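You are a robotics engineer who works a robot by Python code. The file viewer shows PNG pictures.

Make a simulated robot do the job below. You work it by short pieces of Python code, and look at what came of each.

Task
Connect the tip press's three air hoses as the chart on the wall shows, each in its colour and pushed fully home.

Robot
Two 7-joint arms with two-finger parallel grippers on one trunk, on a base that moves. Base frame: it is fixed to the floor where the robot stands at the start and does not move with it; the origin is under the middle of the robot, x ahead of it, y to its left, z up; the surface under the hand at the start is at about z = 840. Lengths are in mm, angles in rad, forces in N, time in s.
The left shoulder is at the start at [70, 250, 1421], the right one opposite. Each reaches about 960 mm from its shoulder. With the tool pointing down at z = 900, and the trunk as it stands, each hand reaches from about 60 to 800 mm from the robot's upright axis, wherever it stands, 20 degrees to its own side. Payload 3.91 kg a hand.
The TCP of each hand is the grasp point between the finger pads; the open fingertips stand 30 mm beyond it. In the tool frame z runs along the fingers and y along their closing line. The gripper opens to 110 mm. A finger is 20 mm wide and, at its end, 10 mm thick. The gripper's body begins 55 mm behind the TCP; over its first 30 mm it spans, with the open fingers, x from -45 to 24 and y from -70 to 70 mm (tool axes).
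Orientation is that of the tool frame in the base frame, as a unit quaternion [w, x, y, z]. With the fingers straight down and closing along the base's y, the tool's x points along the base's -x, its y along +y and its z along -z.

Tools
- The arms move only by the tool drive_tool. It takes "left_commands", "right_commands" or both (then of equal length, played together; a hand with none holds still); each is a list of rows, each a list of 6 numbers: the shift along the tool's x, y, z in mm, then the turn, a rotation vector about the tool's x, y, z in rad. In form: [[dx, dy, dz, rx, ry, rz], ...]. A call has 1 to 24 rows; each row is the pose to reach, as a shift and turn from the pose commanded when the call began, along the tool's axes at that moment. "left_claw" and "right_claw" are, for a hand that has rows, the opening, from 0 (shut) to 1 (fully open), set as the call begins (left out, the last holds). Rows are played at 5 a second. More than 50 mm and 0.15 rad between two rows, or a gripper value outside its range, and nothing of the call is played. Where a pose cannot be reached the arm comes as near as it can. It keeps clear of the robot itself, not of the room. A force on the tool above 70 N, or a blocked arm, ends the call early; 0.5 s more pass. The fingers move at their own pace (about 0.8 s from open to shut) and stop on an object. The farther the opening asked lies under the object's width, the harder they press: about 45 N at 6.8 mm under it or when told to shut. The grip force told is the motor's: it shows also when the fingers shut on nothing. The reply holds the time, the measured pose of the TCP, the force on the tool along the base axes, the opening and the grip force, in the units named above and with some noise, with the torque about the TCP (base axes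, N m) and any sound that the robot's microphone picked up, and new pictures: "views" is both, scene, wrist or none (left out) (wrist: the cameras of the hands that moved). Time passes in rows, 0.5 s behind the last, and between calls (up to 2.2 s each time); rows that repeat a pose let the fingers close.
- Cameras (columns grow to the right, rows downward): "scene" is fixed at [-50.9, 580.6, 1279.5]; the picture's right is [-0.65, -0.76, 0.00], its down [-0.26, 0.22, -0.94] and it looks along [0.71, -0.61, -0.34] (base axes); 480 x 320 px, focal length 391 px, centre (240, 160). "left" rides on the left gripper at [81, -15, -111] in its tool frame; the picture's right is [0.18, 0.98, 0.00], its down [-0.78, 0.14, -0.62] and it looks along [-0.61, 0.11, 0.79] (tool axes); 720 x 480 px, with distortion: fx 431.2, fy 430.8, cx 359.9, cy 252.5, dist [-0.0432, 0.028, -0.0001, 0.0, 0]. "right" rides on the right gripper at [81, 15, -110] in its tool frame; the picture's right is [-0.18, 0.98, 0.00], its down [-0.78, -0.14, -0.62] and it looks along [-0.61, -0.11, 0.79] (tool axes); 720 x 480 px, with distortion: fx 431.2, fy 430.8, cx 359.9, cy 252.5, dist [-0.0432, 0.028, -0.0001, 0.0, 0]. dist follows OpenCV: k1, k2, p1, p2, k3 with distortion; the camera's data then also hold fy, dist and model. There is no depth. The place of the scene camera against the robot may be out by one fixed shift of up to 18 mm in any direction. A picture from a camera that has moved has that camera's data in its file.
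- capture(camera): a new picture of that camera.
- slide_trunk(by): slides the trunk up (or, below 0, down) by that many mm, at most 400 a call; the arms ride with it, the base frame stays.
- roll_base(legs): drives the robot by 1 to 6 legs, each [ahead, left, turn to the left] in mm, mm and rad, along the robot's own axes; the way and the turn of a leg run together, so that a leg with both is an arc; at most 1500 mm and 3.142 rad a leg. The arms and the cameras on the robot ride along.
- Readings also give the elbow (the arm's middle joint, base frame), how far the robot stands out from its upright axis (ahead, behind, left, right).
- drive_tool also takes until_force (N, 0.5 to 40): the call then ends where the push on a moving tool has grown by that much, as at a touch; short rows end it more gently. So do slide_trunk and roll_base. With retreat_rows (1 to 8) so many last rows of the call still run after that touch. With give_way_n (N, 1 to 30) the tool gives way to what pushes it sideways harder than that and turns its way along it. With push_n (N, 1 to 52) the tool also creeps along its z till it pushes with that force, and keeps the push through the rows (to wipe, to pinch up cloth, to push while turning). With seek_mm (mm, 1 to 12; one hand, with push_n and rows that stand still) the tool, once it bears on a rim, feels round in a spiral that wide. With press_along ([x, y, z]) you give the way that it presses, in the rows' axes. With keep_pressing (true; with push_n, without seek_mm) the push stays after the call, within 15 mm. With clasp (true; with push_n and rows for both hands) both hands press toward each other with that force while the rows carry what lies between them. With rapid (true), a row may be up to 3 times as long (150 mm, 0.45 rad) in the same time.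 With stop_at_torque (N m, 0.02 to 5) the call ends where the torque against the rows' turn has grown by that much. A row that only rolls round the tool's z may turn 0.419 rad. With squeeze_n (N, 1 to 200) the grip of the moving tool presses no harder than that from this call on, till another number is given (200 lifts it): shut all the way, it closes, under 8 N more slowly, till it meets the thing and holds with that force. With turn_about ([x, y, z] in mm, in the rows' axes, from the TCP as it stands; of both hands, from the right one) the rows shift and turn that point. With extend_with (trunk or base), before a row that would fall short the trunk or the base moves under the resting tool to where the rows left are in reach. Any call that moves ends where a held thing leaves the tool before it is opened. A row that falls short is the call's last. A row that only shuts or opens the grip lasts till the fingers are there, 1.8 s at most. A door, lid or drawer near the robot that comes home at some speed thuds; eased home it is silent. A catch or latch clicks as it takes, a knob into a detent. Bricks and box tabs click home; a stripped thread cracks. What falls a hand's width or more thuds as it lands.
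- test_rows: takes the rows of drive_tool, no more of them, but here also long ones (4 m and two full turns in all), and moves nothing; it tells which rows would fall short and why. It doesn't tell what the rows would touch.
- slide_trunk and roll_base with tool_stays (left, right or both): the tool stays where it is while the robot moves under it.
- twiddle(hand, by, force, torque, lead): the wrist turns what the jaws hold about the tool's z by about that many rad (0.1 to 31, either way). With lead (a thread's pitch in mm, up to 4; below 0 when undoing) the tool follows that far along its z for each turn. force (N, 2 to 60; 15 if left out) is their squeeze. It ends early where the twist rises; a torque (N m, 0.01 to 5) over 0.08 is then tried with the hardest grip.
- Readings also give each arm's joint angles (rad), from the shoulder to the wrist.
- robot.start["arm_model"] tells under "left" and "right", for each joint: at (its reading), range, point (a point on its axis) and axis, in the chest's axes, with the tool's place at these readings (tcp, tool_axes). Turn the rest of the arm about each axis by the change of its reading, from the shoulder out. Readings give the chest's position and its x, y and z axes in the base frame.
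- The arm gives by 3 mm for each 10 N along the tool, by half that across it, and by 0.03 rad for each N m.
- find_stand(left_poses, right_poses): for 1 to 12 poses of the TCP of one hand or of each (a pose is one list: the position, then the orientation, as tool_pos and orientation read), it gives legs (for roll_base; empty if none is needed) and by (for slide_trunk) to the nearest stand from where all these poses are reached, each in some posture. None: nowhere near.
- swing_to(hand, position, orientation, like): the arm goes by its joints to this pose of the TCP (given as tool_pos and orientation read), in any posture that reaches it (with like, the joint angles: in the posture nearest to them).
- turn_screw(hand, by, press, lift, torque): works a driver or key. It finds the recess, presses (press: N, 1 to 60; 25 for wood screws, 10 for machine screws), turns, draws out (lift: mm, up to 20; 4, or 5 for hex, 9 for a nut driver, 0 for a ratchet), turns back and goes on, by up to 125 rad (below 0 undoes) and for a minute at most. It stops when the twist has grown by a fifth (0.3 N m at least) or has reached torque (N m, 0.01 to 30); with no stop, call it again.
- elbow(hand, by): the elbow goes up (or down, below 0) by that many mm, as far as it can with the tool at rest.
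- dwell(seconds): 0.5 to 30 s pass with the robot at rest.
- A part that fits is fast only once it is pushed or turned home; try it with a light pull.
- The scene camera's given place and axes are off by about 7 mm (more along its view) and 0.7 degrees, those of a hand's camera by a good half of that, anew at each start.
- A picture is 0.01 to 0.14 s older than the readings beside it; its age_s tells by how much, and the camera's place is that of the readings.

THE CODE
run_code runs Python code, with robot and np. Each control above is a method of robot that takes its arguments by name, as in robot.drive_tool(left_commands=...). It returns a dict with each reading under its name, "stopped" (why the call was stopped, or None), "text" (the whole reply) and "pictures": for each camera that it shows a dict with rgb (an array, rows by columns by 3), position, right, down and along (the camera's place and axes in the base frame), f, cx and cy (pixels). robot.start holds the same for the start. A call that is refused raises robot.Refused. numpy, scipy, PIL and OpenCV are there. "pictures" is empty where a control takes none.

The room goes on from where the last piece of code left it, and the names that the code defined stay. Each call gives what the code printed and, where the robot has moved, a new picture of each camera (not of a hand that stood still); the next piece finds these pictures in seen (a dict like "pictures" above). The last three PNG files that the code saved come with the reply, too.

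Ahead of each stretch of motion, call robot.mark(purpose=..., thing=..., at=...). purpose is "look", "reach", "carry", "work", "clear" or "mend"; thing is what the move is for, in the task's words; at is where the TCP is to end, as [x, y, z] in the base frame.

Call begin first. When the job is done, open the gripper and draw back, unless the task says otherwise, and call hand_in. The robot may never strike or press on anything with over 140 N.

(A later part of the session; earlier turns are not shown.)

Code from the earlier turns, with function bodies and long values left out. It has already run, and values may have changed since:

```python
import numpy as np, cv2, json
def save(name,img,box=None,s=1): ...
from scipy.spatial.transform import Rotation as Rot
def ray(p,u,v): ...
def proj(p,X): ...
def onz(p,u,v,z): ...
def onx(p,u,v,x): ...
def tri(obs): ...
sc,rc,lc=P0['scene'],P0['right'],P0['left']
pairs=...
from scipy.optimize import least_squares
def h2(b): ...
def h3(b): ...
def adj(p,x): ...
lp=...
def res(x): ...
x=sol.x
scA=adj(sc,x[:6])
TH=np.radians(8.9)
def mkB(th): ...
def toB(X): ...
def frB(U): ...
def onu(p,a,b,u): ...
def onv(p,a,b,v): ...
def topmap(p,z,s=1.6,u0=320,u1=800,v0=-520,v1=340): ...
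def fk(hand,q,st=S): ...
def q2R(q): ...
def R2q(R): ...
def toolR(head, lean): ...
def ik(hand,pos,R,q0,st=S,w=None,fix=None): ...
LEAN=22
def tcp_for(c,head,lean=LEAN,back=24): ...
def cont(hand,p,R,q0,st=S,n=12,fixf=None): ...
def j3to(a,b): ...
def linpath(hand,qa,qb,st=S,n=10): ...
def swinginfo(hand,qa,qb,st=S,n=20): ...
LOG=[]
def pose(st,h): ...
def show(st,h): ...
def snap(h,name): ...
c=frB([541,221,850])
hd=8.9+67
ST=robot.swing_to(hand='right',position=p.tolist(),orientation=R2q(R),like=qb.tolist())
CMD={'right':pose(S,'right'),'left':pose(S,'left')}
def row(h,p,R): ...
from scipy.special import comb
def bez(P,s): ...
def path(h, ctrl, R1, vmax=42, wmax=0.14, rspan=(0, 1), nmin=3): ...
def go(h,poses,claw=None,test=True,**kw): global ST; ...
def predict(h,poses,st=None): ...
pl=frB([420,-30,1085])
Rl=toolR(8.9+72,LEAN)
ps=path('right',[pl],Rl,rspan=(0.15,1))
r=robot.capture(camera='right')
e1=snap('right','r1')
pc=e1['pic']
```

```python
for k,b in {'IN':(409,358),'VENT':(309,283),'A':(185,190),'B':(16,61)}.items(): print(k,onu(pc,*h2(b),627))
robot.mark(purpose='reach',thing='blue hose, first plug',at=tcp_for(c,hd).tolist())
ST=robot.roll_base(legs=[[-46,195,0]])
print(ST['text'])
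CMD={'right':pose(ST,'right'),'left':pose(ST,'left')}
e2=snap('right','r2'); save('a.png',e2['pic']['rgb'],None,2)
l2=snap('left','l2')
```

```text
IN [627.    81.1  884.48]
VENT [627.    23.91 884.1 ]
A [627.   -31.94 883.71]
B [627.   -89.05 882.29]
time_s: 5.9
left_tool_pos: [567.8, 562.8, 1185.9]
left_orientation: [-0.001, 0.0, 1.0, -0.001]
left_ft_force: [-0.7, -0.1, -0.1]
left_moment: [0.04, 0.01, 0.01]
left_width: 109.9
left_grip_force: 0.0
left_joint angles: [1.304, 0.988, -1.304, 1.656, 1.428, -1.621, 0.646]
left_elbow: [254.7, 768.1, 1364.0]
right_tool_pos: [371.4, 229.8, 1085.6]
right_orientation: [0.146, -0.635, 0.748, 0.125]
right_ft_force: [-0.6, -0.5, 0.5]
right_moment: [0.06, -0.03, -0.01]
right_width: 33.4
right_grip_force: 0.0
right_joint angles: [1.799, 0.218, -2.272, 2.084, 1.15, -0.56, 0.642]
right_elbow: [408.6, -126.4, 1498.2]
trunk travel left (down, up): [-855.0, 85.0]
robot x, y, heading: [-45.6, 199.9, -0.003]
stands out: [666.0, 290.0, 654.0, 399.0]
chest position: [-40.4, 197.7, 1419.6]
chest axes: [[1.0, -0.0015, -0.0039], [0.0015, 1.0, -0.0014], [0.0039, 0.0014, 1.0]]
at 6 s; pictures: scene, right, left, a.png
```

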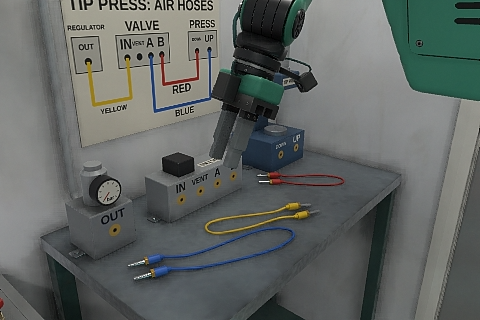

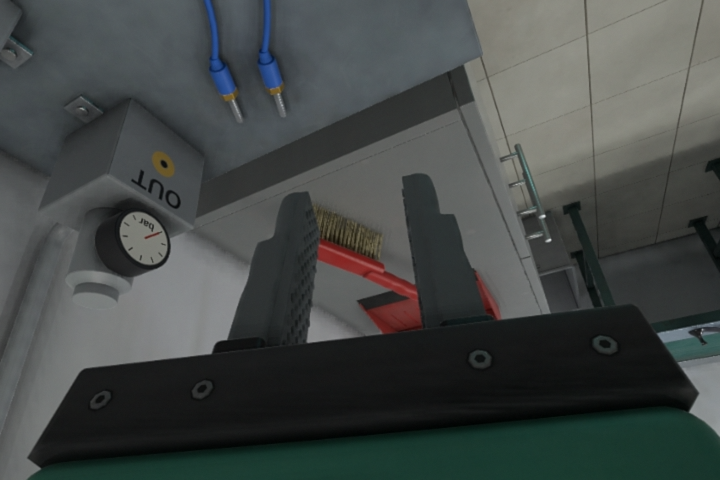

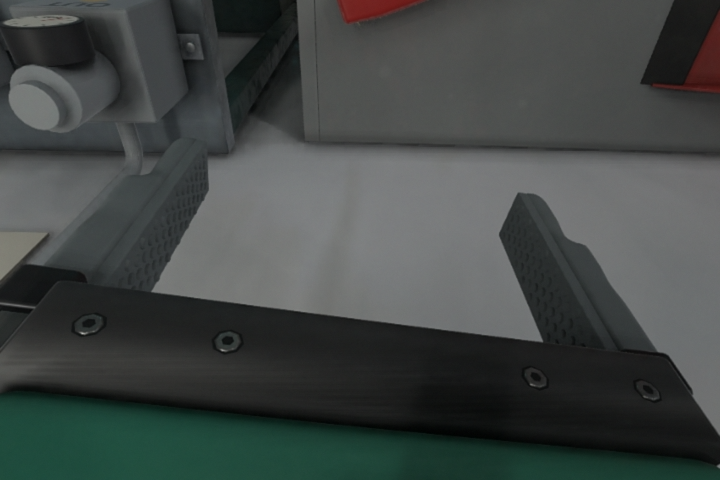

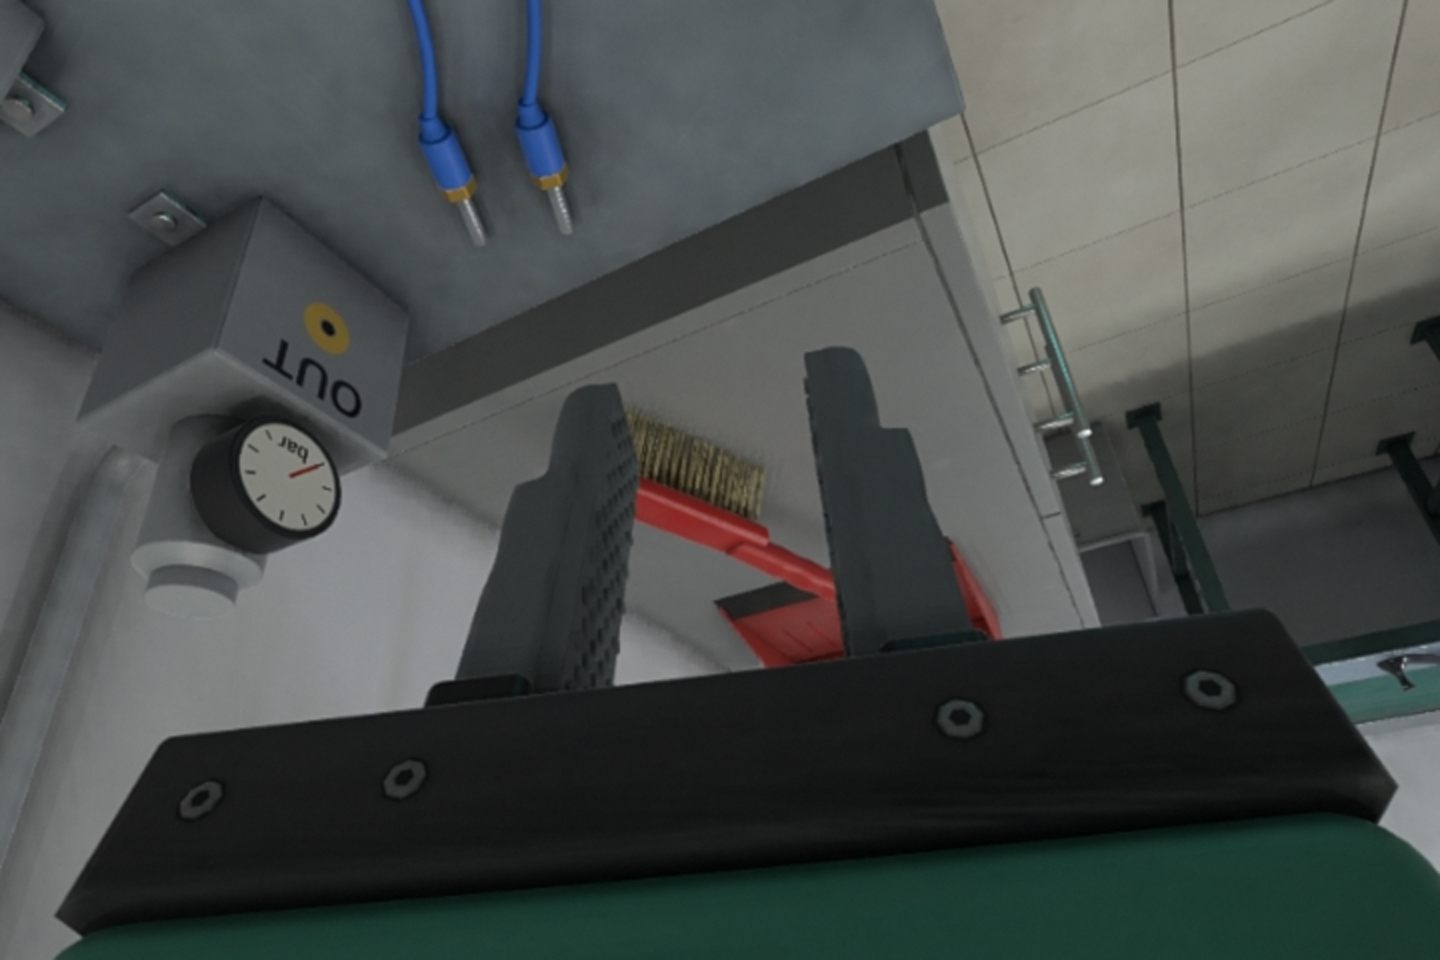

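```python
VIEW={e['name']:e for e in LOG}
OBS={}  # (view,point)->(u,v,sigma)
def add(view,d,s=2,sig=.8):
    for k,b in d.items(): OBS[(view,k)]=((b[0]+.5)/s-.5,(b[1]+.5)/s-.5,sig)
skip=('pressBL',)
add('scene',{k:a for k,(a,b) in pairs.items() if k not in skip},3,.6); add('right0',{k:b for k,(a,b) in pairs.items() if k not in skip})
add('scene',{k:a for k,(a,b) in lp.items()},3,.6); add('left0',{k:b for k,(a,b) in lp.items()})
add('scene',{'OUT':(344,690),'VENT':(601,573),'A':(652,550),'regBL':(292,779),'regBR':(409,720),'regTL':(281,648),'regTR':(396,599),'btip1':(384,797),'btip2':(402,836),'bb1':(463,777),'bb2':(485,813),'gauge':(331,576)},3,.6)
add('r1',{'IN':(409,358),'VENT':(309,283),'A':(185,190),'B':(16,61),'valveTL':(451,469),'valveBL':(466,329),'frontL':(1068,358),'screwValveL':(491,430),'btip1':(713,443),'btip2':(777,436),'bb1':(706,400),'bb2':(774,393),'regTL':(644,594)})
add('r2',{'OUT':(327,327),'regBL':(409,313),'regBR':(262,196),'regTL':(387,456),'regTR':(216,349),'frontL':(964,110),'screwValveL':(19,107),'btip1':(482,246),'btip2':(567,234),'bb1':(446,161),'bb2':(542,148),'gauge':(290,477)})
add('l2',{'tableBL':(231,153),'screwRegL':(190,47),'regTopBackL':(157,121),'chartBL':(49,234),'knob':(32,106)},1,1)
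MOUNT={'right':np.zeros(6),'left':np.zeros(6)}; SCX=x[:6].copy(); DV={}
def cam(e,m=None,dv=None):
    # the picture's camera with the mounting error (tool axes) put right
    m=MOUNT[e['hand']] if m is None else m; Rt=e['pose'][1]
    d=np.r_[Rt@m[:3],Rt@m[3:]]
    if dv is not None: d=d+dv
    return adj(e['pic'],d)
TABLE=['corner','valveBL','tableBL','frontL','regBL','regBR']
PORTS=['OUT','IN','VENT','A','B','DOWN','UP']
EXTRA=[]  # (view, point in the tool frame, u, v, sigma)
PT={}
def BA(verbose=True):
    global SCX,ZT,TH2,UF,ZP,scA
    names=sorted({k for v,k in OBS}); names=[n for n in names if sum(1 for v,k in OBS if k==n)>1]
    views=sorted({v for v,k in OBS if v!='scene'})
    def cams(z):
        cs={'scene':adj(sc,z[:6])}
        for i,v in enumerate(views):
            e=VIEW[v]; cs[v]=cam(e,z[6:12] if e['hand']=='right' else z[12:18],z[22+6*i:28+6*i])
        return cs
    n0=22+6*len(views)
    z0=np.r_[SCX,MOUNT['right'],MOUNT['left'],841,TH,627,884.5,np.zeros(6*len(views))]
    cs=cams(z0)
    z0=np.r_[z0,np.concatenate([PT[n] if n in PT else tri([(cs[v],*OBS[(v,k)][:2]) for v,k in OBS if k==n])[0] for n in names])]
    byv={v:[k for vv,k in OBS if vv==v and k in names] for v in cs}
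    def f(z,rep=False):
        cs=cams(z); P=dict(zip(names,z[n0:].reshape(-1,3))); o=[]
        for v,ks in byv.items():
            if not ks: continue
            ob=np.array([OBS[(v,k)] for k in ks]); r=(np.atleast_2d(proj(cs[v],np.array([P[k] for k in ks])))-ob[:,:2])
            o.append((r/ob[:,2:]).ravel())
            if rep: print(v,'rms',np.sqrt((r**2).mean()).round(2),{k:rr.round(1).tolist() for k,rr in zip(ks,r) if np.abs(rr).max()>1.8})
        for v,X,a,b,sg in EXTRA:
            e=VIEW[v]; r=proj(cam(e,z[6:12] if e['hand']=='right' else z[12:18]),e['pose'][0]+e['pose'][1]@X)-(a,b); o.append(r/sg)
            if rep: print('tool point',X,r)
        o.append([(P[k][2]-z[18])/.7 for k in TABLE if k in P])
        o.append([(P[k]@[np.cos(z[19]),np.sin(z[19]),0]-z[20])/.3 for k in PORTS if k in P]); o.append([(P[k][2]-z[21])/.3 for k in PORTS if k in P])
        o+=[z[:3]/12,z[3:6]/.015,z[6:9]/3,z[9:12]/.006,z[12:15]/3,z[15:18]/.006,(z[22:n0].reshape(-1,6)/[.4,.4,.4,.0015,.0015,.0015]).ravel()]
        return np.concatenate(o)
    s=least_squares(f,z0,loss='soft_l1',x_scale='jac',max_nfev=60); z=s.x
    SCX=z[:6]; MOUNT['right']=z[6:12]; MOUNT['left']=z[12:18]; ZT,TH2,UF,ZP=z[18:22]; scA=adj(sc,SCX)
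    PT.update(zip(names,z[n0:].reshape(-1,3)))
    for i,v in enumerate(views): DV[v]=z[22+6*i:28+6*i]
    sd=np.sqrt(np.diag(np.linalg.inv(s.jac.T@s.jac)))
    if verbose:
        f(z,True); print('mountR',z[6:9],z[9:12]*1000,'sd',sd[6:9],'table',ZT.round(1),'sd',sd[18].round(2),'th',np.degrees(TH2).round(2),'face',UF.round(1),'portz',ZP.round(1))
BA()
for k in PORTS+['bb1','btip1','bb2','btip2','gauge','ybody1','ybody2','rbody1','rbody2']: print(k,toB(PT[k]))
```

```text
scene rms 0.4 {}
l2 rms 0.83 {}
left0 rms 0.18 {}
r1 rms 7.69 {'screwValveL': [-28.7, -26.5]}
r2 rms 0.75 {'screwValveL': [3.4, 0.5]}
right0 rms 0.29 {}
mountR [ 4.06  0.04 -1.65] [-1.76 -0.66 -9.32] sd [1.57 1.71 2.75] table 844.4 sd 3.37 th 8.91 face 623.0 portz 886.6
OUT [622.99 242.8  886.6 ]
IN [623.    78.07 886.56]
VENT [623.07  20.93 886.61]
A [623.08 -34.78 886.62]
B [622.93 -91.69 886.51]
DOWN [ 623.09 -297.65  886.59]
UP [ 623.09 -377.68  886.59]
bb1 [538.9  221.75 852.61]
btip1 [556.56 264.47 852.62]
bb2 [501.43 236.07 853.33]
btip2 [519.36 278.65 852.79]
gauge [624.44 241.81 965.18]
ybody1 [423.86 -94.11 850.77]
ybody2 [ 459.59 -113.05  852.97]
rbody1 [ 570.99 -201.7   850.26]
rbody2 [ 599.03 -232.09  852.79]
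at 6 s; pictures: none, as the robot has not moved
```

```python
del OBS[('r1','screwValveL')]
add('r1',{'screwRegR':(491,430)}); add('r2',{'screwRegR':(166,220)})
BA()
def head_of(b,t): d=np.array(t)-b; return np.degrees(np.arctan2(d[1],d[0]))
c=PT['bb1'].copy(); hd=head_of(c,PT['btip1']); print(toB(c),hd-8.9)
R=toolR(hd,LEAN); p=tcp_for(c,hd,back=24+55)
ps=path('right',[p-R[:,2]*70,p],R); print(len(ps))
robot.mark(purpose='reach',thing='blue hose, first plug',at=tcp_for(c,hd).tolist())
go('right',ps)
e3=snap('right','r3'); VIEW['r3']=e3; save('a.png',e3['pic']['rgb'],None,2)
print(CMD['right'][0],pose(ST,'right')[0])
```

```text
scene rms 0.39 {}
l2 rms 0.82 {}
left0 rms 0.22 {}
r1 rms 0.48 {}
r2 rms 0.26 {}
right0 rms 0.3 {}
mountR [ 3.75  0.89 -2.31] [-0.51  0.5  -7.66] sd [1.59 1.73 3.11] table 843.1 sd 3.66 th 8.86 face 623.9 portz 885.8
[539.47 222.17 851.67] 67.39775462639926
7
stopped: None | t 7.9 | tcpB [528.03 195.66 923.7 ] | F(B) [-0.87  0.24  0.7 ] M [-0.01, -0.01, -0.02] | w 33.4 0.0 | elbowB [ 393.7  -146.37 1333.5 ] | q [1.368, 0.106, -2.194, 1.429, 1.342, -0.531, 0.168]
["right joints allow a turn about the tool's z of: [3.665, -3.142]"]
[491.6  274.21 924.91] [491.4 275.  923.7]
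at 8 s; pictures: scene, right, a.png
```

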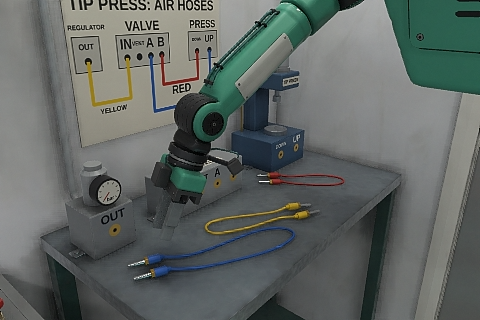

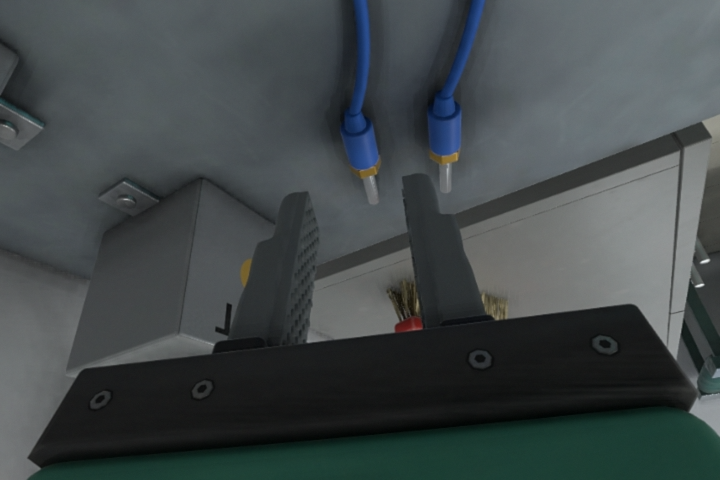

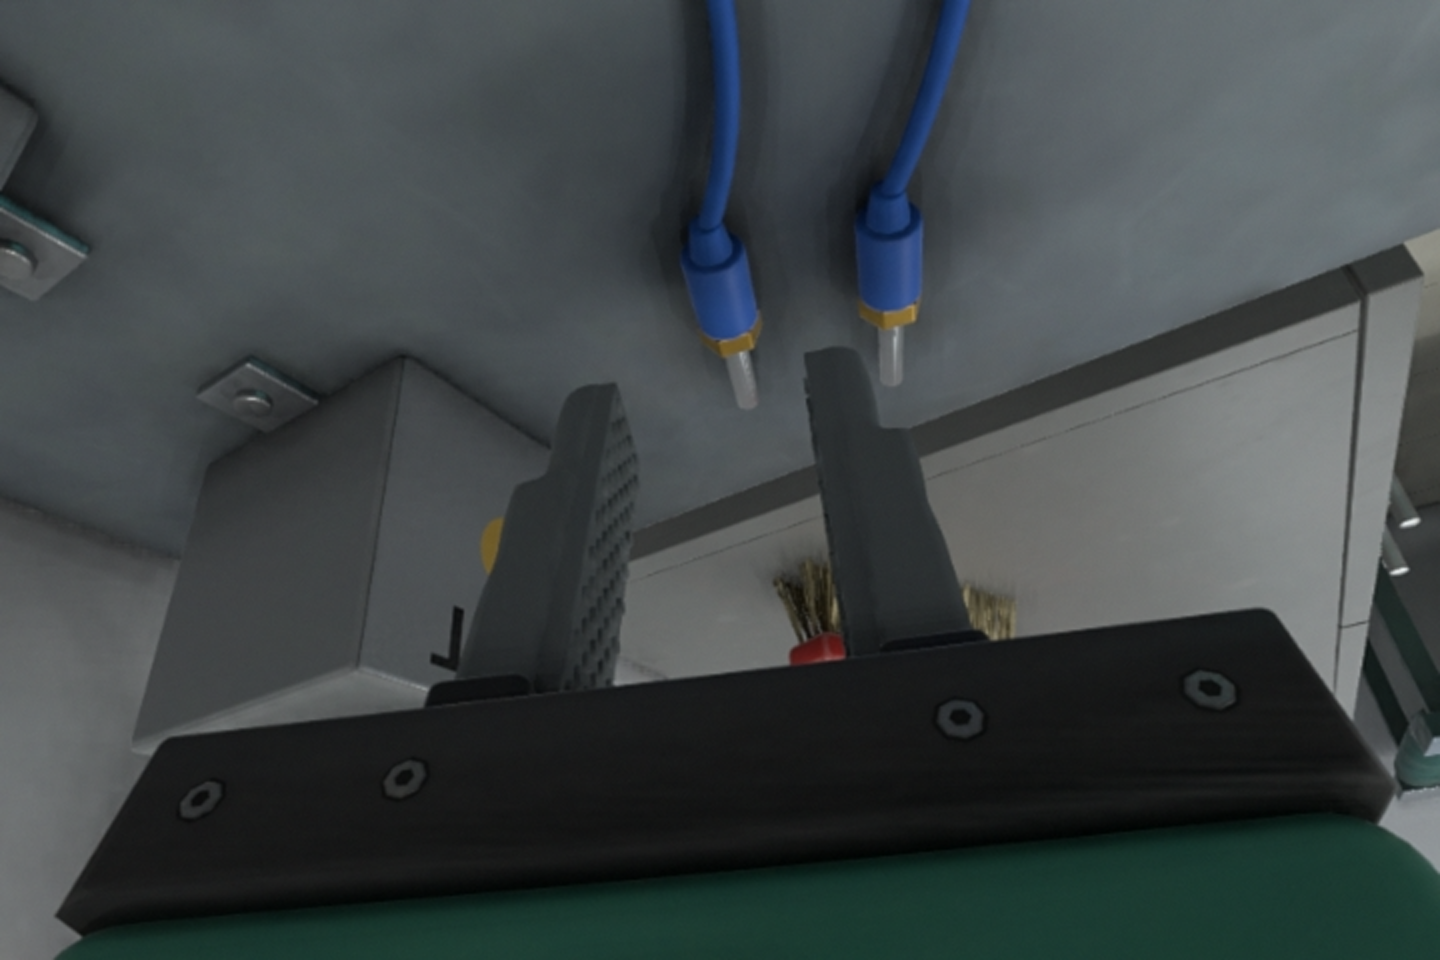

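```python
def crop(img,box,s,pts=None,lines=None,gain=1):
    x0,y0,x1,y1=box; im=cv2.resize(np.clip(img[y0:y1,x0:x1].astype(float)*gain,0,255).astype(np.uint8),None,fx=s,fy=s,interpolation=cv2.INTER_CUBIC)
    T=lambda q:((np.atleast_2d(q)-[x0,y0]+.5)*s-.5)
    for q in ([] if pts is None else np.atleast_2d(pts)): cv2.drawMarker(im,tuple(T(q)[0].round().astype(int).tolist()),(255,0,255),cv2.MARKER_CROSS,12,1)
    for l in lines or []: cv2.polylines(im,[T(l).round().astype(np.int32)],False,(0,255,0),1,cv2.LINE_AA)
    return im
def tp(e,X): return e['pose'][0]+np.atleast_2d(X)@e['pose'][1].T
def tips(w): return np.array([[10,-w/2,30],[-10,-w/2,30],[10,w/2,30],[-10,w/2,30]])
e0=VIEW['right0']
a=crop(e0['pic']['rgb'],(170,190,250,270),8,proj(cam(e0),tp(e0,tips(110))),gain=1.7); b=crop(e0['pic']['rgb'],(480,145,560,225),8,proj(cam(e0),tp(e0,tips(110))),gain=1.7)
save('a.png',np.hstack([a,b]))
save('b.png',crop(e3['pic']['rgb'],(280,85,470,245),7,proj(cam(e3),tp(e3,tips(33.4))),gain=1.5))
print(proj(cam(e0),tp(e0,tips(110))),proj(cam(e3),tp(e3,tips(33.4))))
```

```text
[[215.88 198.24]
 [233.67 239.46]
 [506.73 153.3 ]
 [504.94 200.44]] [[315.44 183.54]
 [327.   226.72]
 [403.85 169.73]
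 [409.46 214.76]]
at 8 s; pictures: a.png, b.png
```

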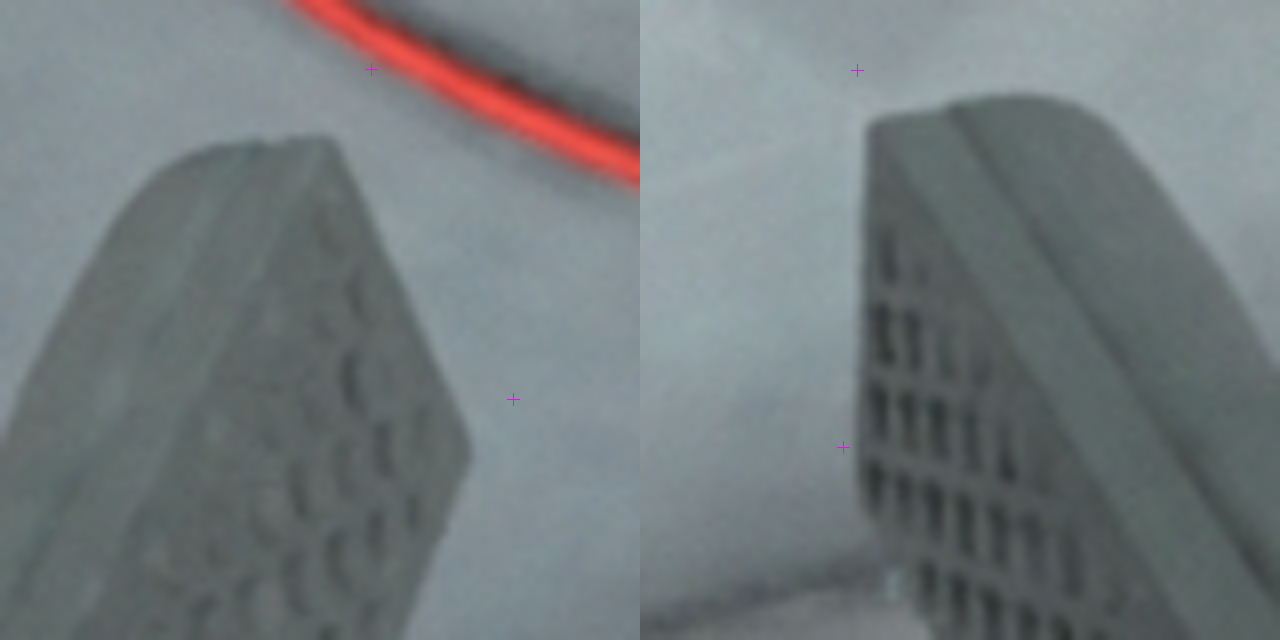

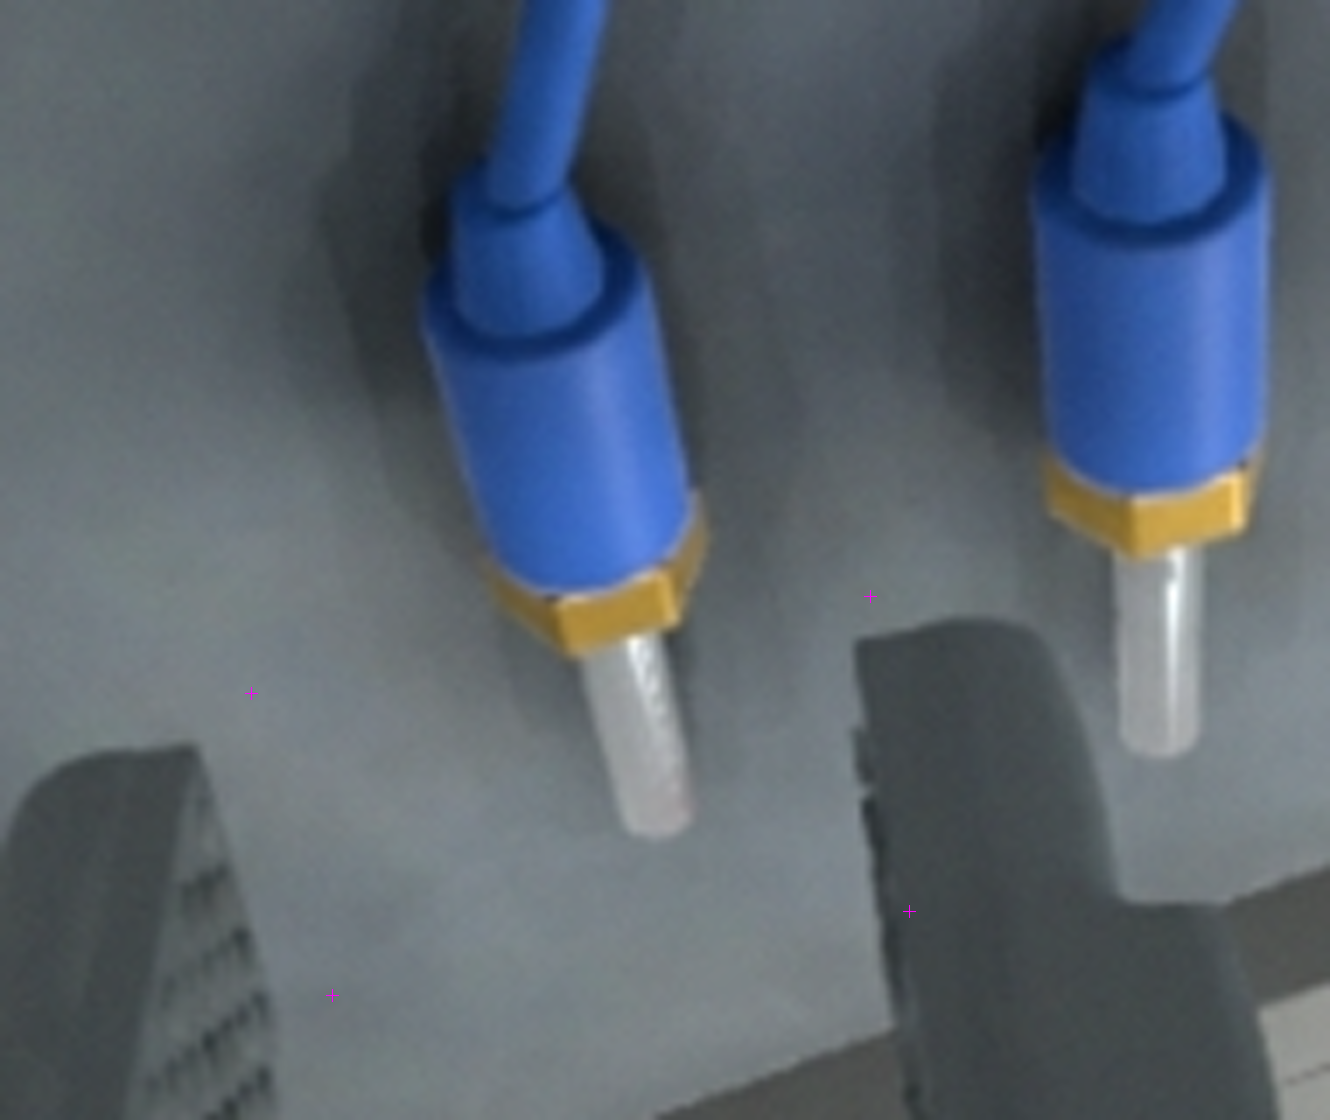

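```python
EXTRA[:]=[('right0',np.array([9.7,-56.1,29.7]),211.3,206.0,1.),('right0',np.array([-9.7,-56.1,29.7]),228.7,246.5,1.),('right0',np.array([9.7,56.1,29.7]),508.2,159.5,1.),('right0',np.array([-9.7,56.1,29.7]),507,207.5,1.5),
 ('r3',np.array([9.7,-17.8,29.7]),307.5,191.0,1.),('r3',np.array([-9.7,-17.8,29.7]),319,229.5,1.5),('r3',np.array([9.7,17.8,29.7]),401.7,175.8,1.)]
add('r3',{'regBR':(405,355),'regTR':(357,668),'screwRegR':(254,402),'screwValveL':(12,260),'regFootA':(252,356),'regFootB':(196,396),'valveFootA':(92,252),'valveFootB':(36,301),'regTopBackR':(131,749),'cabcorner':(1425,275)})
add('r2',{'regFootA':(164,191),'regFootB':(128,215),'valveFootA':(67,106),'valveFootB':(30,139),'regTopBackR':(76,419),'cabcorner':(950,202)})
add('r1',{'regFootA':(496,414),'regFootB':(467,427)})
add('r3',{'bb1':(721,292),'bb2':(889,259),'btip1':(747,401),'btip2':(891,378)},2,2)
BA()
for k in PORTS+['bb1','btip1','bb2','btip2','regBR','regFootA','valveFootA','regTR']: print(k,toB(PT[k]))
```

```text
scene rms 0.41 {}
l2 rms 0.83 {'screwRegL': [1.9, -0.3]}
left0 rms 0.22 {}
r1 rms 0.53 {}
r2 rms 0.29 {}
r3 rms 0.92 {'bb2': [1.2, 1.8], 'btip1': [0.3, 3.0], 'btip2': [-0.5, 2.9]}
right0 rms 0.3 {}
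tool point [  9.7 -56.1  29.7] [-1.62 -0.21]
tool point [ -9.7 -56.1  29.7] [-1.13 -0.97]
tool point [ 9.7 56.1 29.7] [-0.27  0.12]
tool point [-9.7 56.1 29.7] [-0.77 -2.12]
tool point [  9.7 -17.8  29.7] [1.94 0.04]
tool point [ -9.7 -17.8  29.7] [2.26 3.24]
tool point [ 9.7 17.8 29.7] [2.47 0.42]
mountR [ 4.62  2.65 -0.17] [ 1.04  1.59 -4.96] sd [0.57 0.51 0.69] table 839.4 sd 1.57 th 8.78 face 623.4 portz 882.4
OUT [623.93 243.6  882.39]
IN [623.52  78.75 882.36]
VENT [623.47  21.27 882.41]
A [623.35 -34.81 882.42]
B [623.08 -92.08 882.31]
DOWN [ 622.76 -298.68  882.4 ]
UP [ 622.58 -379.32  882.4 ]
bb1 [539.19 222.79 847.83]
btip1 [557.18 265.75 847.68]
bb2 [501.62 237.32 848.12]
btip2 [519.54 280.16 847.94]
regBR [624.25 200.06 839.54]
regFootA [657.47 177.4  838.76]
valveFootA [645.37 133.23 845.26]
regTR [624.   200.06 927.08]
at 8 s; pictures: none, as the robot has not moved
```

```python
from scipy.optimize import minimize
cs_=[robot.capture(camera='right')['pictures']['right'] for i in range(4)]
for c_ in cs_+[e3['pic']]: print(c_['position'],(c_['along']*1000).round(1))
def nominal(e):
    p,R=e['pose']; pic=e['pic']; return R.T@(pic['position']-p),R.T@np.c_[pic['right'],pic['down'],pic['along']]
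for n in('right0','r1','r2','r3'): print(n,nominal(VIEW[n])[0],(nominal(VIEW[n])[1]*1000).ravel().round(0))
DIM=dict(rb=9.,lb=24.,ln=6.,ls=30.,rs=3.6,rn=9.6,lr=8.)
def ring(c,d,r,n=32):
    a=np.cross(d,[0,0,1.]); a/=np.linalg.norm(a); b=np.cross(d,a); t=np.linspace(0,2*np.pi,n+1)
    return c+r*(np.cos(t)[:,None]*a+np.sin(t)[:,None]*b)
def parts(c,d,D=DIM):
    # c: middle of the coloured body
    s0=-D['lb']/2; s1=D['lb']/2; s2=s1+D['ln']; s3=s2+D['ls']
    return [np.r_[ring(c+d*a,d,ra),ring(c+d*b,d,rb)] for a,ra,b,rb in[(s0-D['lr'],4.5,s0,6.2),(s0,D['rb'],s1,D['rb']),(s1,D['rn'],s2,D['rn']),(s2,D['rs'],s3,D['rs'])]]
def outline(cm,c,d,D=DIM):
    o=[]
    for P in parts(c,d,D):
        q=proj(cm,P).astype(np.float32); hh=cv2.convexHull(q)[:,0]; o.append(np.r_[hh,hh[:1]])
    return o
def dirof(hd,pitch=0): h,p=np.radians([hd,pitch]); return np.array([np.cos(h)*np.cos(p),np.sin(h)*np.cos(p),np.sin(p)])
def camv(n): return cam(VIEW[n],None,DV.get(n))
def plugcrop(cm,plugs,s=6,m=18,gain=1.3):
    L=sum([outline(cm,c,d) for c,d in plugs],[]); q=np.concatenate(L); H,W=cm['rgb'].shape[:2]
    box=(max(0,int(q[:,0].min()-m)),max(0,int(q[:,1].min()-m)),min(W,int(q[:,0].max()+m)),min(H,int(q[:,1].max()+m)))
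    return crop(cm['rgb'],box,s,lines=L,gain=gain)
def hcat(ims):
    H=max(i.shape[0] for i in ims); return np.hstack([np.pad(i,((0,H-i.shape[0]),(0,6),(0,0))) for i in ims])
cm=camv('right0'); ys=[]
for b,t in[((848,111),(743,93)),((827,204),(727,183))]:
    B_,T_=onz(cm,*h2(b),849),onz(cm,*h2(t),849); ys.append((B_,dirof(head_of(B_,T_)))); print(toB(B_),np.linalg.norm(T_-B_),head_of(B_,T_)-8.9)
save('a.png',plugcrop(cm,ys,9))
bs=[(np.r_[PT[b][:2],848.5],dirof(head_of(PT[b],PT[t]))) for b,t in[('bb1','btip1'),('bb2','btip2')]]
save('b.png',hcat([plugcrop(camv('r3'),bs,6),plugcrop(camv('r2'),bs,6)]))
```

```text
[451.7 164.2 996.6] [ 309.4  805.9 -504.7]
[451.7 164.2 996.6] [ 309.4  805.9 -504.7]
[451.7 164.2 996.6] [ 309.4  805.9 -504.7]
[451.7 164.2 996.6] [ 309.4  805.9 -504.7]
[451.7 164.2 996.6] [ 309.4  805.9 -504.7]
right0 [  80.85   12.85 -111.23] [-176. -776. -606.  984. -140. -107.   -2. -615.  789.]
r1 [  81.55   12.97 -111.08] [-180. -774. -607.  984. -142. -110.   -1. -616.  787.]
r2 [  82.02   12.88 -111.25] [-179. -776. -605.  984. -142. -108.   -2. -615.  789.]
r3 [  81.22   12.45 -111.43] [-180. -776. -605.  984. -141. -111.    0. -615.  789.]
[422.65 -93.12 849.  ] 46.31820479865259 -117.92571180779927
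[ 459.08 -112.19  849.  ] 47.25294736940754 -120.61294481440643
at 8 s; pictures: a.png, b.png
```

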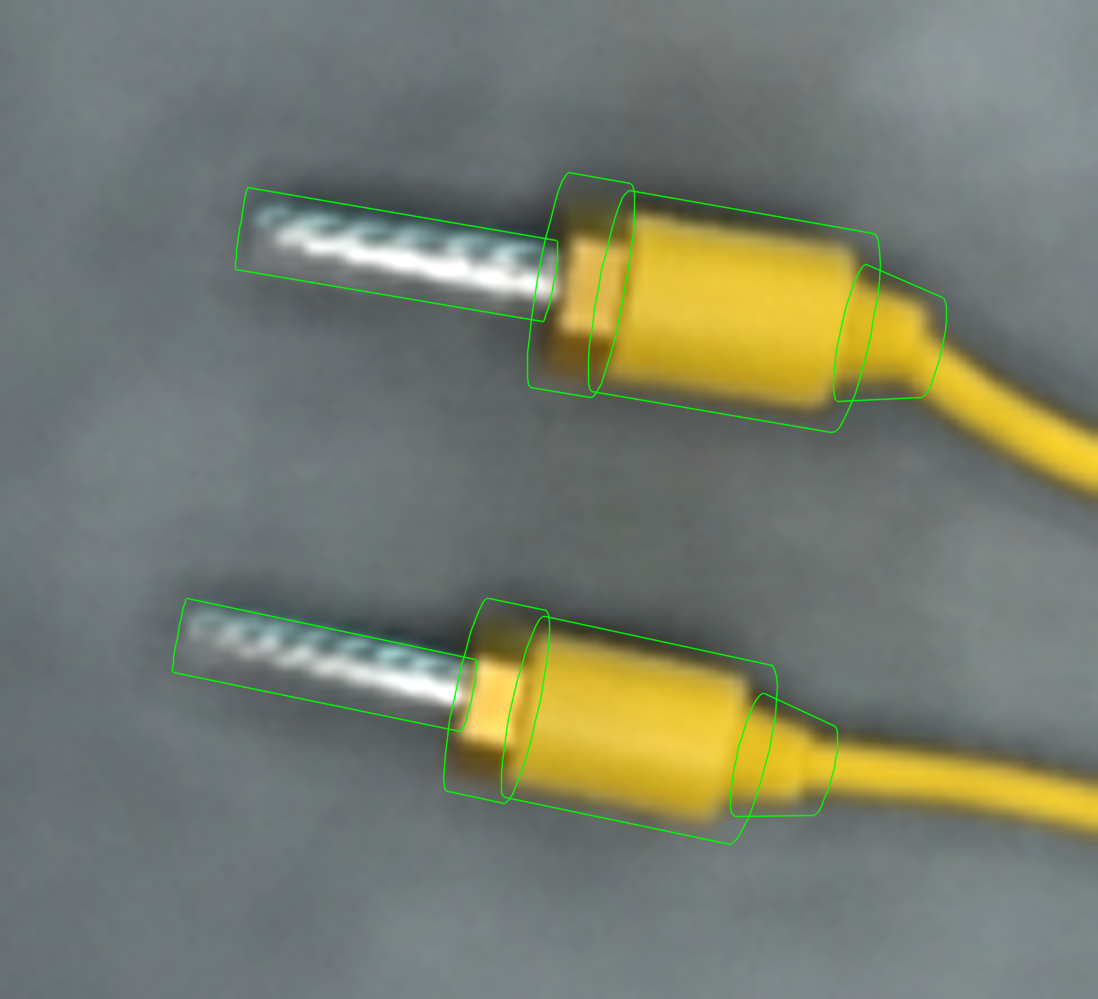

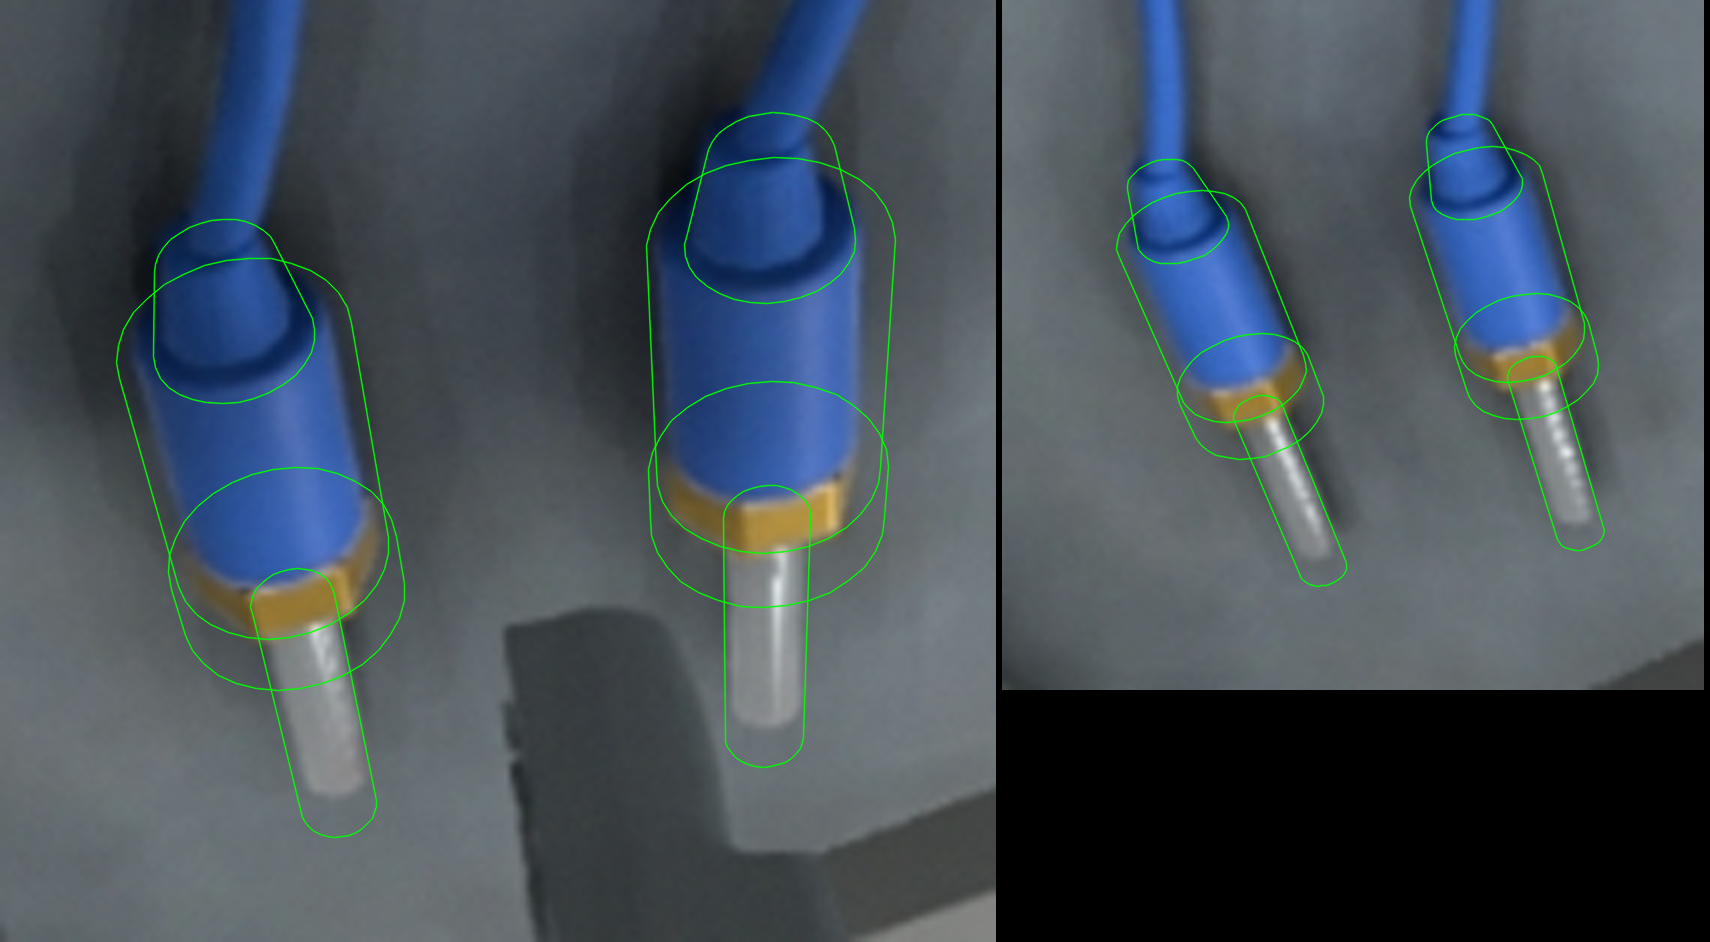

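```python
from scipy.ndimage import map_coordinates, gaussian_filter
NS=[nominal(VIEW[n]) for n in('right0','r1','r2','r3')]
def setnom():
    global N_t,N_R
    N_t=np.mean([a for a,b in NS],0); N_R=Rot.from_matrix(np.array([b for a,b in NS])).mean().as_matrix()
setnom()
def fixpose(e):
    pic=e['pic']; Rc=Rot.from_matrix(np.c_[pic['right'],pic['down'],pic['along']]).as_matrix(); Rt=Rc@N_R.T; e['pose']=(pic['position']-Rt@N_t,Rt)
for n in('right0','r1','r2','r3'): fixpose(VIEW[n])
def snap(h,name,n=3):
    pics=[robot.capture(camera=h)['pictures'][h] for i in range(n)]
    pic=dict(pics[-1]); pic['rgb']=np.mean([q['rgb'] for q in pics],0).round().astype(np.uint8)
    e=dict(hand=h,pic=pic,pose=pose(ST,h),w=ST[h+'_width'],name=name)
    if h=='right': fixpose(e)
    VIEW[name]=e; return e
def edgepts(cm,c,d,D,use):
    v=cm['position']-c; v=v-d*(v@d); v/=np.linalg.norm(v); n=np.cross(d,v)
    s0=-D['lb']/2; s1=D['lb']/2; s2=s1+D['ln']; s3=s2+D['ls']; P=[];T=[];K=[]
    for sg in(1,-1):
        if 'body' in use:
            for s in np.linspace(s0+2,s1-2,8): P.append(c+d*s+sg*n*D['rb']);T.append(d);K.append(0)
        if 'stem' in use:
            for s in np.linspace(s3-17,s3-3,6): P.append(c+d*s+sg*n*D['rs']);T.append(d);K.append(1)
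    for nm,s,r,k in(('front',s1,D['rb'],2),('rear',s0,D['rb']-.2,3),('tip',s3,D['rs']-.6,4)):
        if nm in use:
            for a in np.linspace(-.8,.8,7): P.append(c+d*s+r*(np.cos(a)*v+np.sin(a)*n));T.append(-np.sin(a)*v+np.cos(a)*n);K.append(k)
    return np.array(P),np.array(T),np.array(K)
def findedges(cm,c,d,D,use,rng):
    P,T,K=edgepts(cm,c,d,D,use); q=proj(cm,P); t=proj(cm,P+T*.5)-q; t/=np.linalg.norm(t,axis=1)[:,None]; nn=np.c_[-t[:,1],t[:,0]]
    im=cm['rgb'].astype(float); g=im.mean(2,keepdims=True); chroma=im-g
    ks=np.arange(-rng,rng+.01,.1); tg=[]; ok=[]
    for i in range(len(P)):
        src=chroma if K[i] in(0,2) else np.log(im+20)*60
        pts=q[i]+ks[:,None,None]*nn[i]+np.array([-1,0,1.])[None,:,None]*t[i]
        f=lambda off:np.stack([map_coordinates(src[...,ch],[(pts+off)[...,1],(pts+off)[...,0]],order=1).mean(1) for ch in range(3)],1)
        gr=np.linalg.norm(f(nn[i]*.7)-f(-nn[i]*.7),axis=1); j=gr.argmax()
        tg.append(q[i]+ks[j]*nn[i]); ok.append(0<j<len(ks)-1)
    return np.array(tg),nn,np.array(ok)
ALL=('body','stem','front','rear','tip')
def fitplugs(items,freeD=(),zfix=None,rngs=(4,3,2,1.5),use=ALL,pitch=False):
    # items: [c,heading,[cams]]
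    D=dict(DIM); z=np.r_[np.concatenate([np.r_[c,hd,0] for c,hd,_ in items]),[D[k] for k in freeD]]; m=len(items)
    def un(z): return [(z[5*i:5*i+3],dirof(z[5*i+3],z[5*i+4])) for i in range(m)],{**DIM,**dict(zip(freeD,z[5*m:]))}
    for rng in rngs:
        pl,D=un(z); E=[[findedges(cm,*pl[i],D,use,rng) for cm in items[i][2]] for i in range(m)]
        def f(z):
            pl,D=un(z); o=[]
            for i in range(m):
                for cm,(tg,nn,ok) in zip(items[i][2],E[i]):
                    o.append((((proj(cm,edgepts(cm,*pl[i],D,use)[0])-tg)*nn).sum(1))[ok]/.5)
                o.append([z[5*i+4]/(3 if pitch else .05)])
                if zfix is not None: o.append([(z[5*i+2]-zfix)/.05])
            return np.concatenate(o)
        s=least_squares(f,z,loss='cauchy'); z=s.x
    pl,D=un(z); return [(z[5*i:5*i+3],z[5*i+3],z[5*i+4]) for i in range(m)],D,np.median(np.abs(s.fun))*.5
for k in('bb1','bb2','btip1','btip2'):
    for v in('r3',): OBS.pop((v,k),None)
BA()
DIM.update(rb=7.3,lb=21.5,ln=5,ls=30,rs=3,rn=8,lr=7.5)
items=[]
for b,t in[((721,288),(747,401)),((889,255),(891,378))]:
    B_,T_=onz(camv('r3'),*h2(b),847.3),onz(camv('r3'),*h2(t),847.3); items.append([B_,head_of(B_,T_),[camv('r3'),camv('r2')]])
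for b,t in[((848,111),(743,93)),((827,204),(727,183))]:
    B_,T_=onz(camv('right0'),*h2(b),847.3),onz(camv('right0'),*h2(t),847.3); items.append([B_,head_of(B_,T_),[camv('right0')]])
F,D,m=fitplugs(items,freeD=('rb','lb','ls','rs'),zfix=847.3); print(D,m)
for f_ in F: print(toB(f_[0]),f_[1]-8.9)
DIM.update(D)
F2,D,m=fitplugs([[F[i][0],F[i][1],items[i][2]] for i in(0,1)]); print(m)
for f_ in F2: print(toB(f_[0]),f_[1]-8.9)
pl=[(f_[0],dirof(f_[1])) for f_ in F]
save('a.png',plugcrop(camv('right0'),pl[2:],9)); save('b.png',hcat([plugcrop(camv('r3'),pl[:2],6),plugcrop(camv('r2'),pl[:2],6)]))
```

```text
scene rms 0.42 {}
l2 rms 0.82 {}
left0 rms 0.21 {}
r1 rms 0.5 {}
r2 rms 0.28 {}
r3 rms 0.24 {}
right0 rms 0.3 {}
tool point [  9.7 -56.1  29.7] [-0.4  -0.04]
tool point [ -9.7 -56.1  29.7] [-0.01 -0.92]
tool point [ 9.7 56.1 29.7] [0.31 0.39]
tool point [-9.7 56.1 29.7] [-0.22 -1.97]
tool point [  9.7 -17.8  29.7] [-0.08 -0.27]
tool point [ -9.7 -17.8  29.7] [0.24 2.94]
tool point [ 9.7 17.8 29.7] [0.44 0.26]
mountR [ 4.46  2.54 -0.36] [ 0.6   1.08 -6.9 ] sd [0.47 0.47 0.52] table 840.7 sd 1.66 th 8.87 face 622.9 portz 883.5
{'rb': np.float64(7.310352644545446), 'lb': np.float64(22.054753494494012), 'ln': 5, 'ls': np.float64(30.10453211713376), 'rs': np.float64(3.037346597947447), 'rn': 8, 'lr': 7.5} 0.12252794636248501
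[538.55 221.21 847.31] 67.99665195258832
[501.33 235.83 847.31] 68.15496489202188
[423.26 -93.52 847.3 ] -117.39463335287137
[ 459.25 -113.43  847.3 ] -120.92518254845861
0.10460530619672151
[538.34 220.89 847.71] 67.95420461319164
[501.27 235.68 847.48] 68.1546641258377
at 8 s; pictures: a.png, b.png
```

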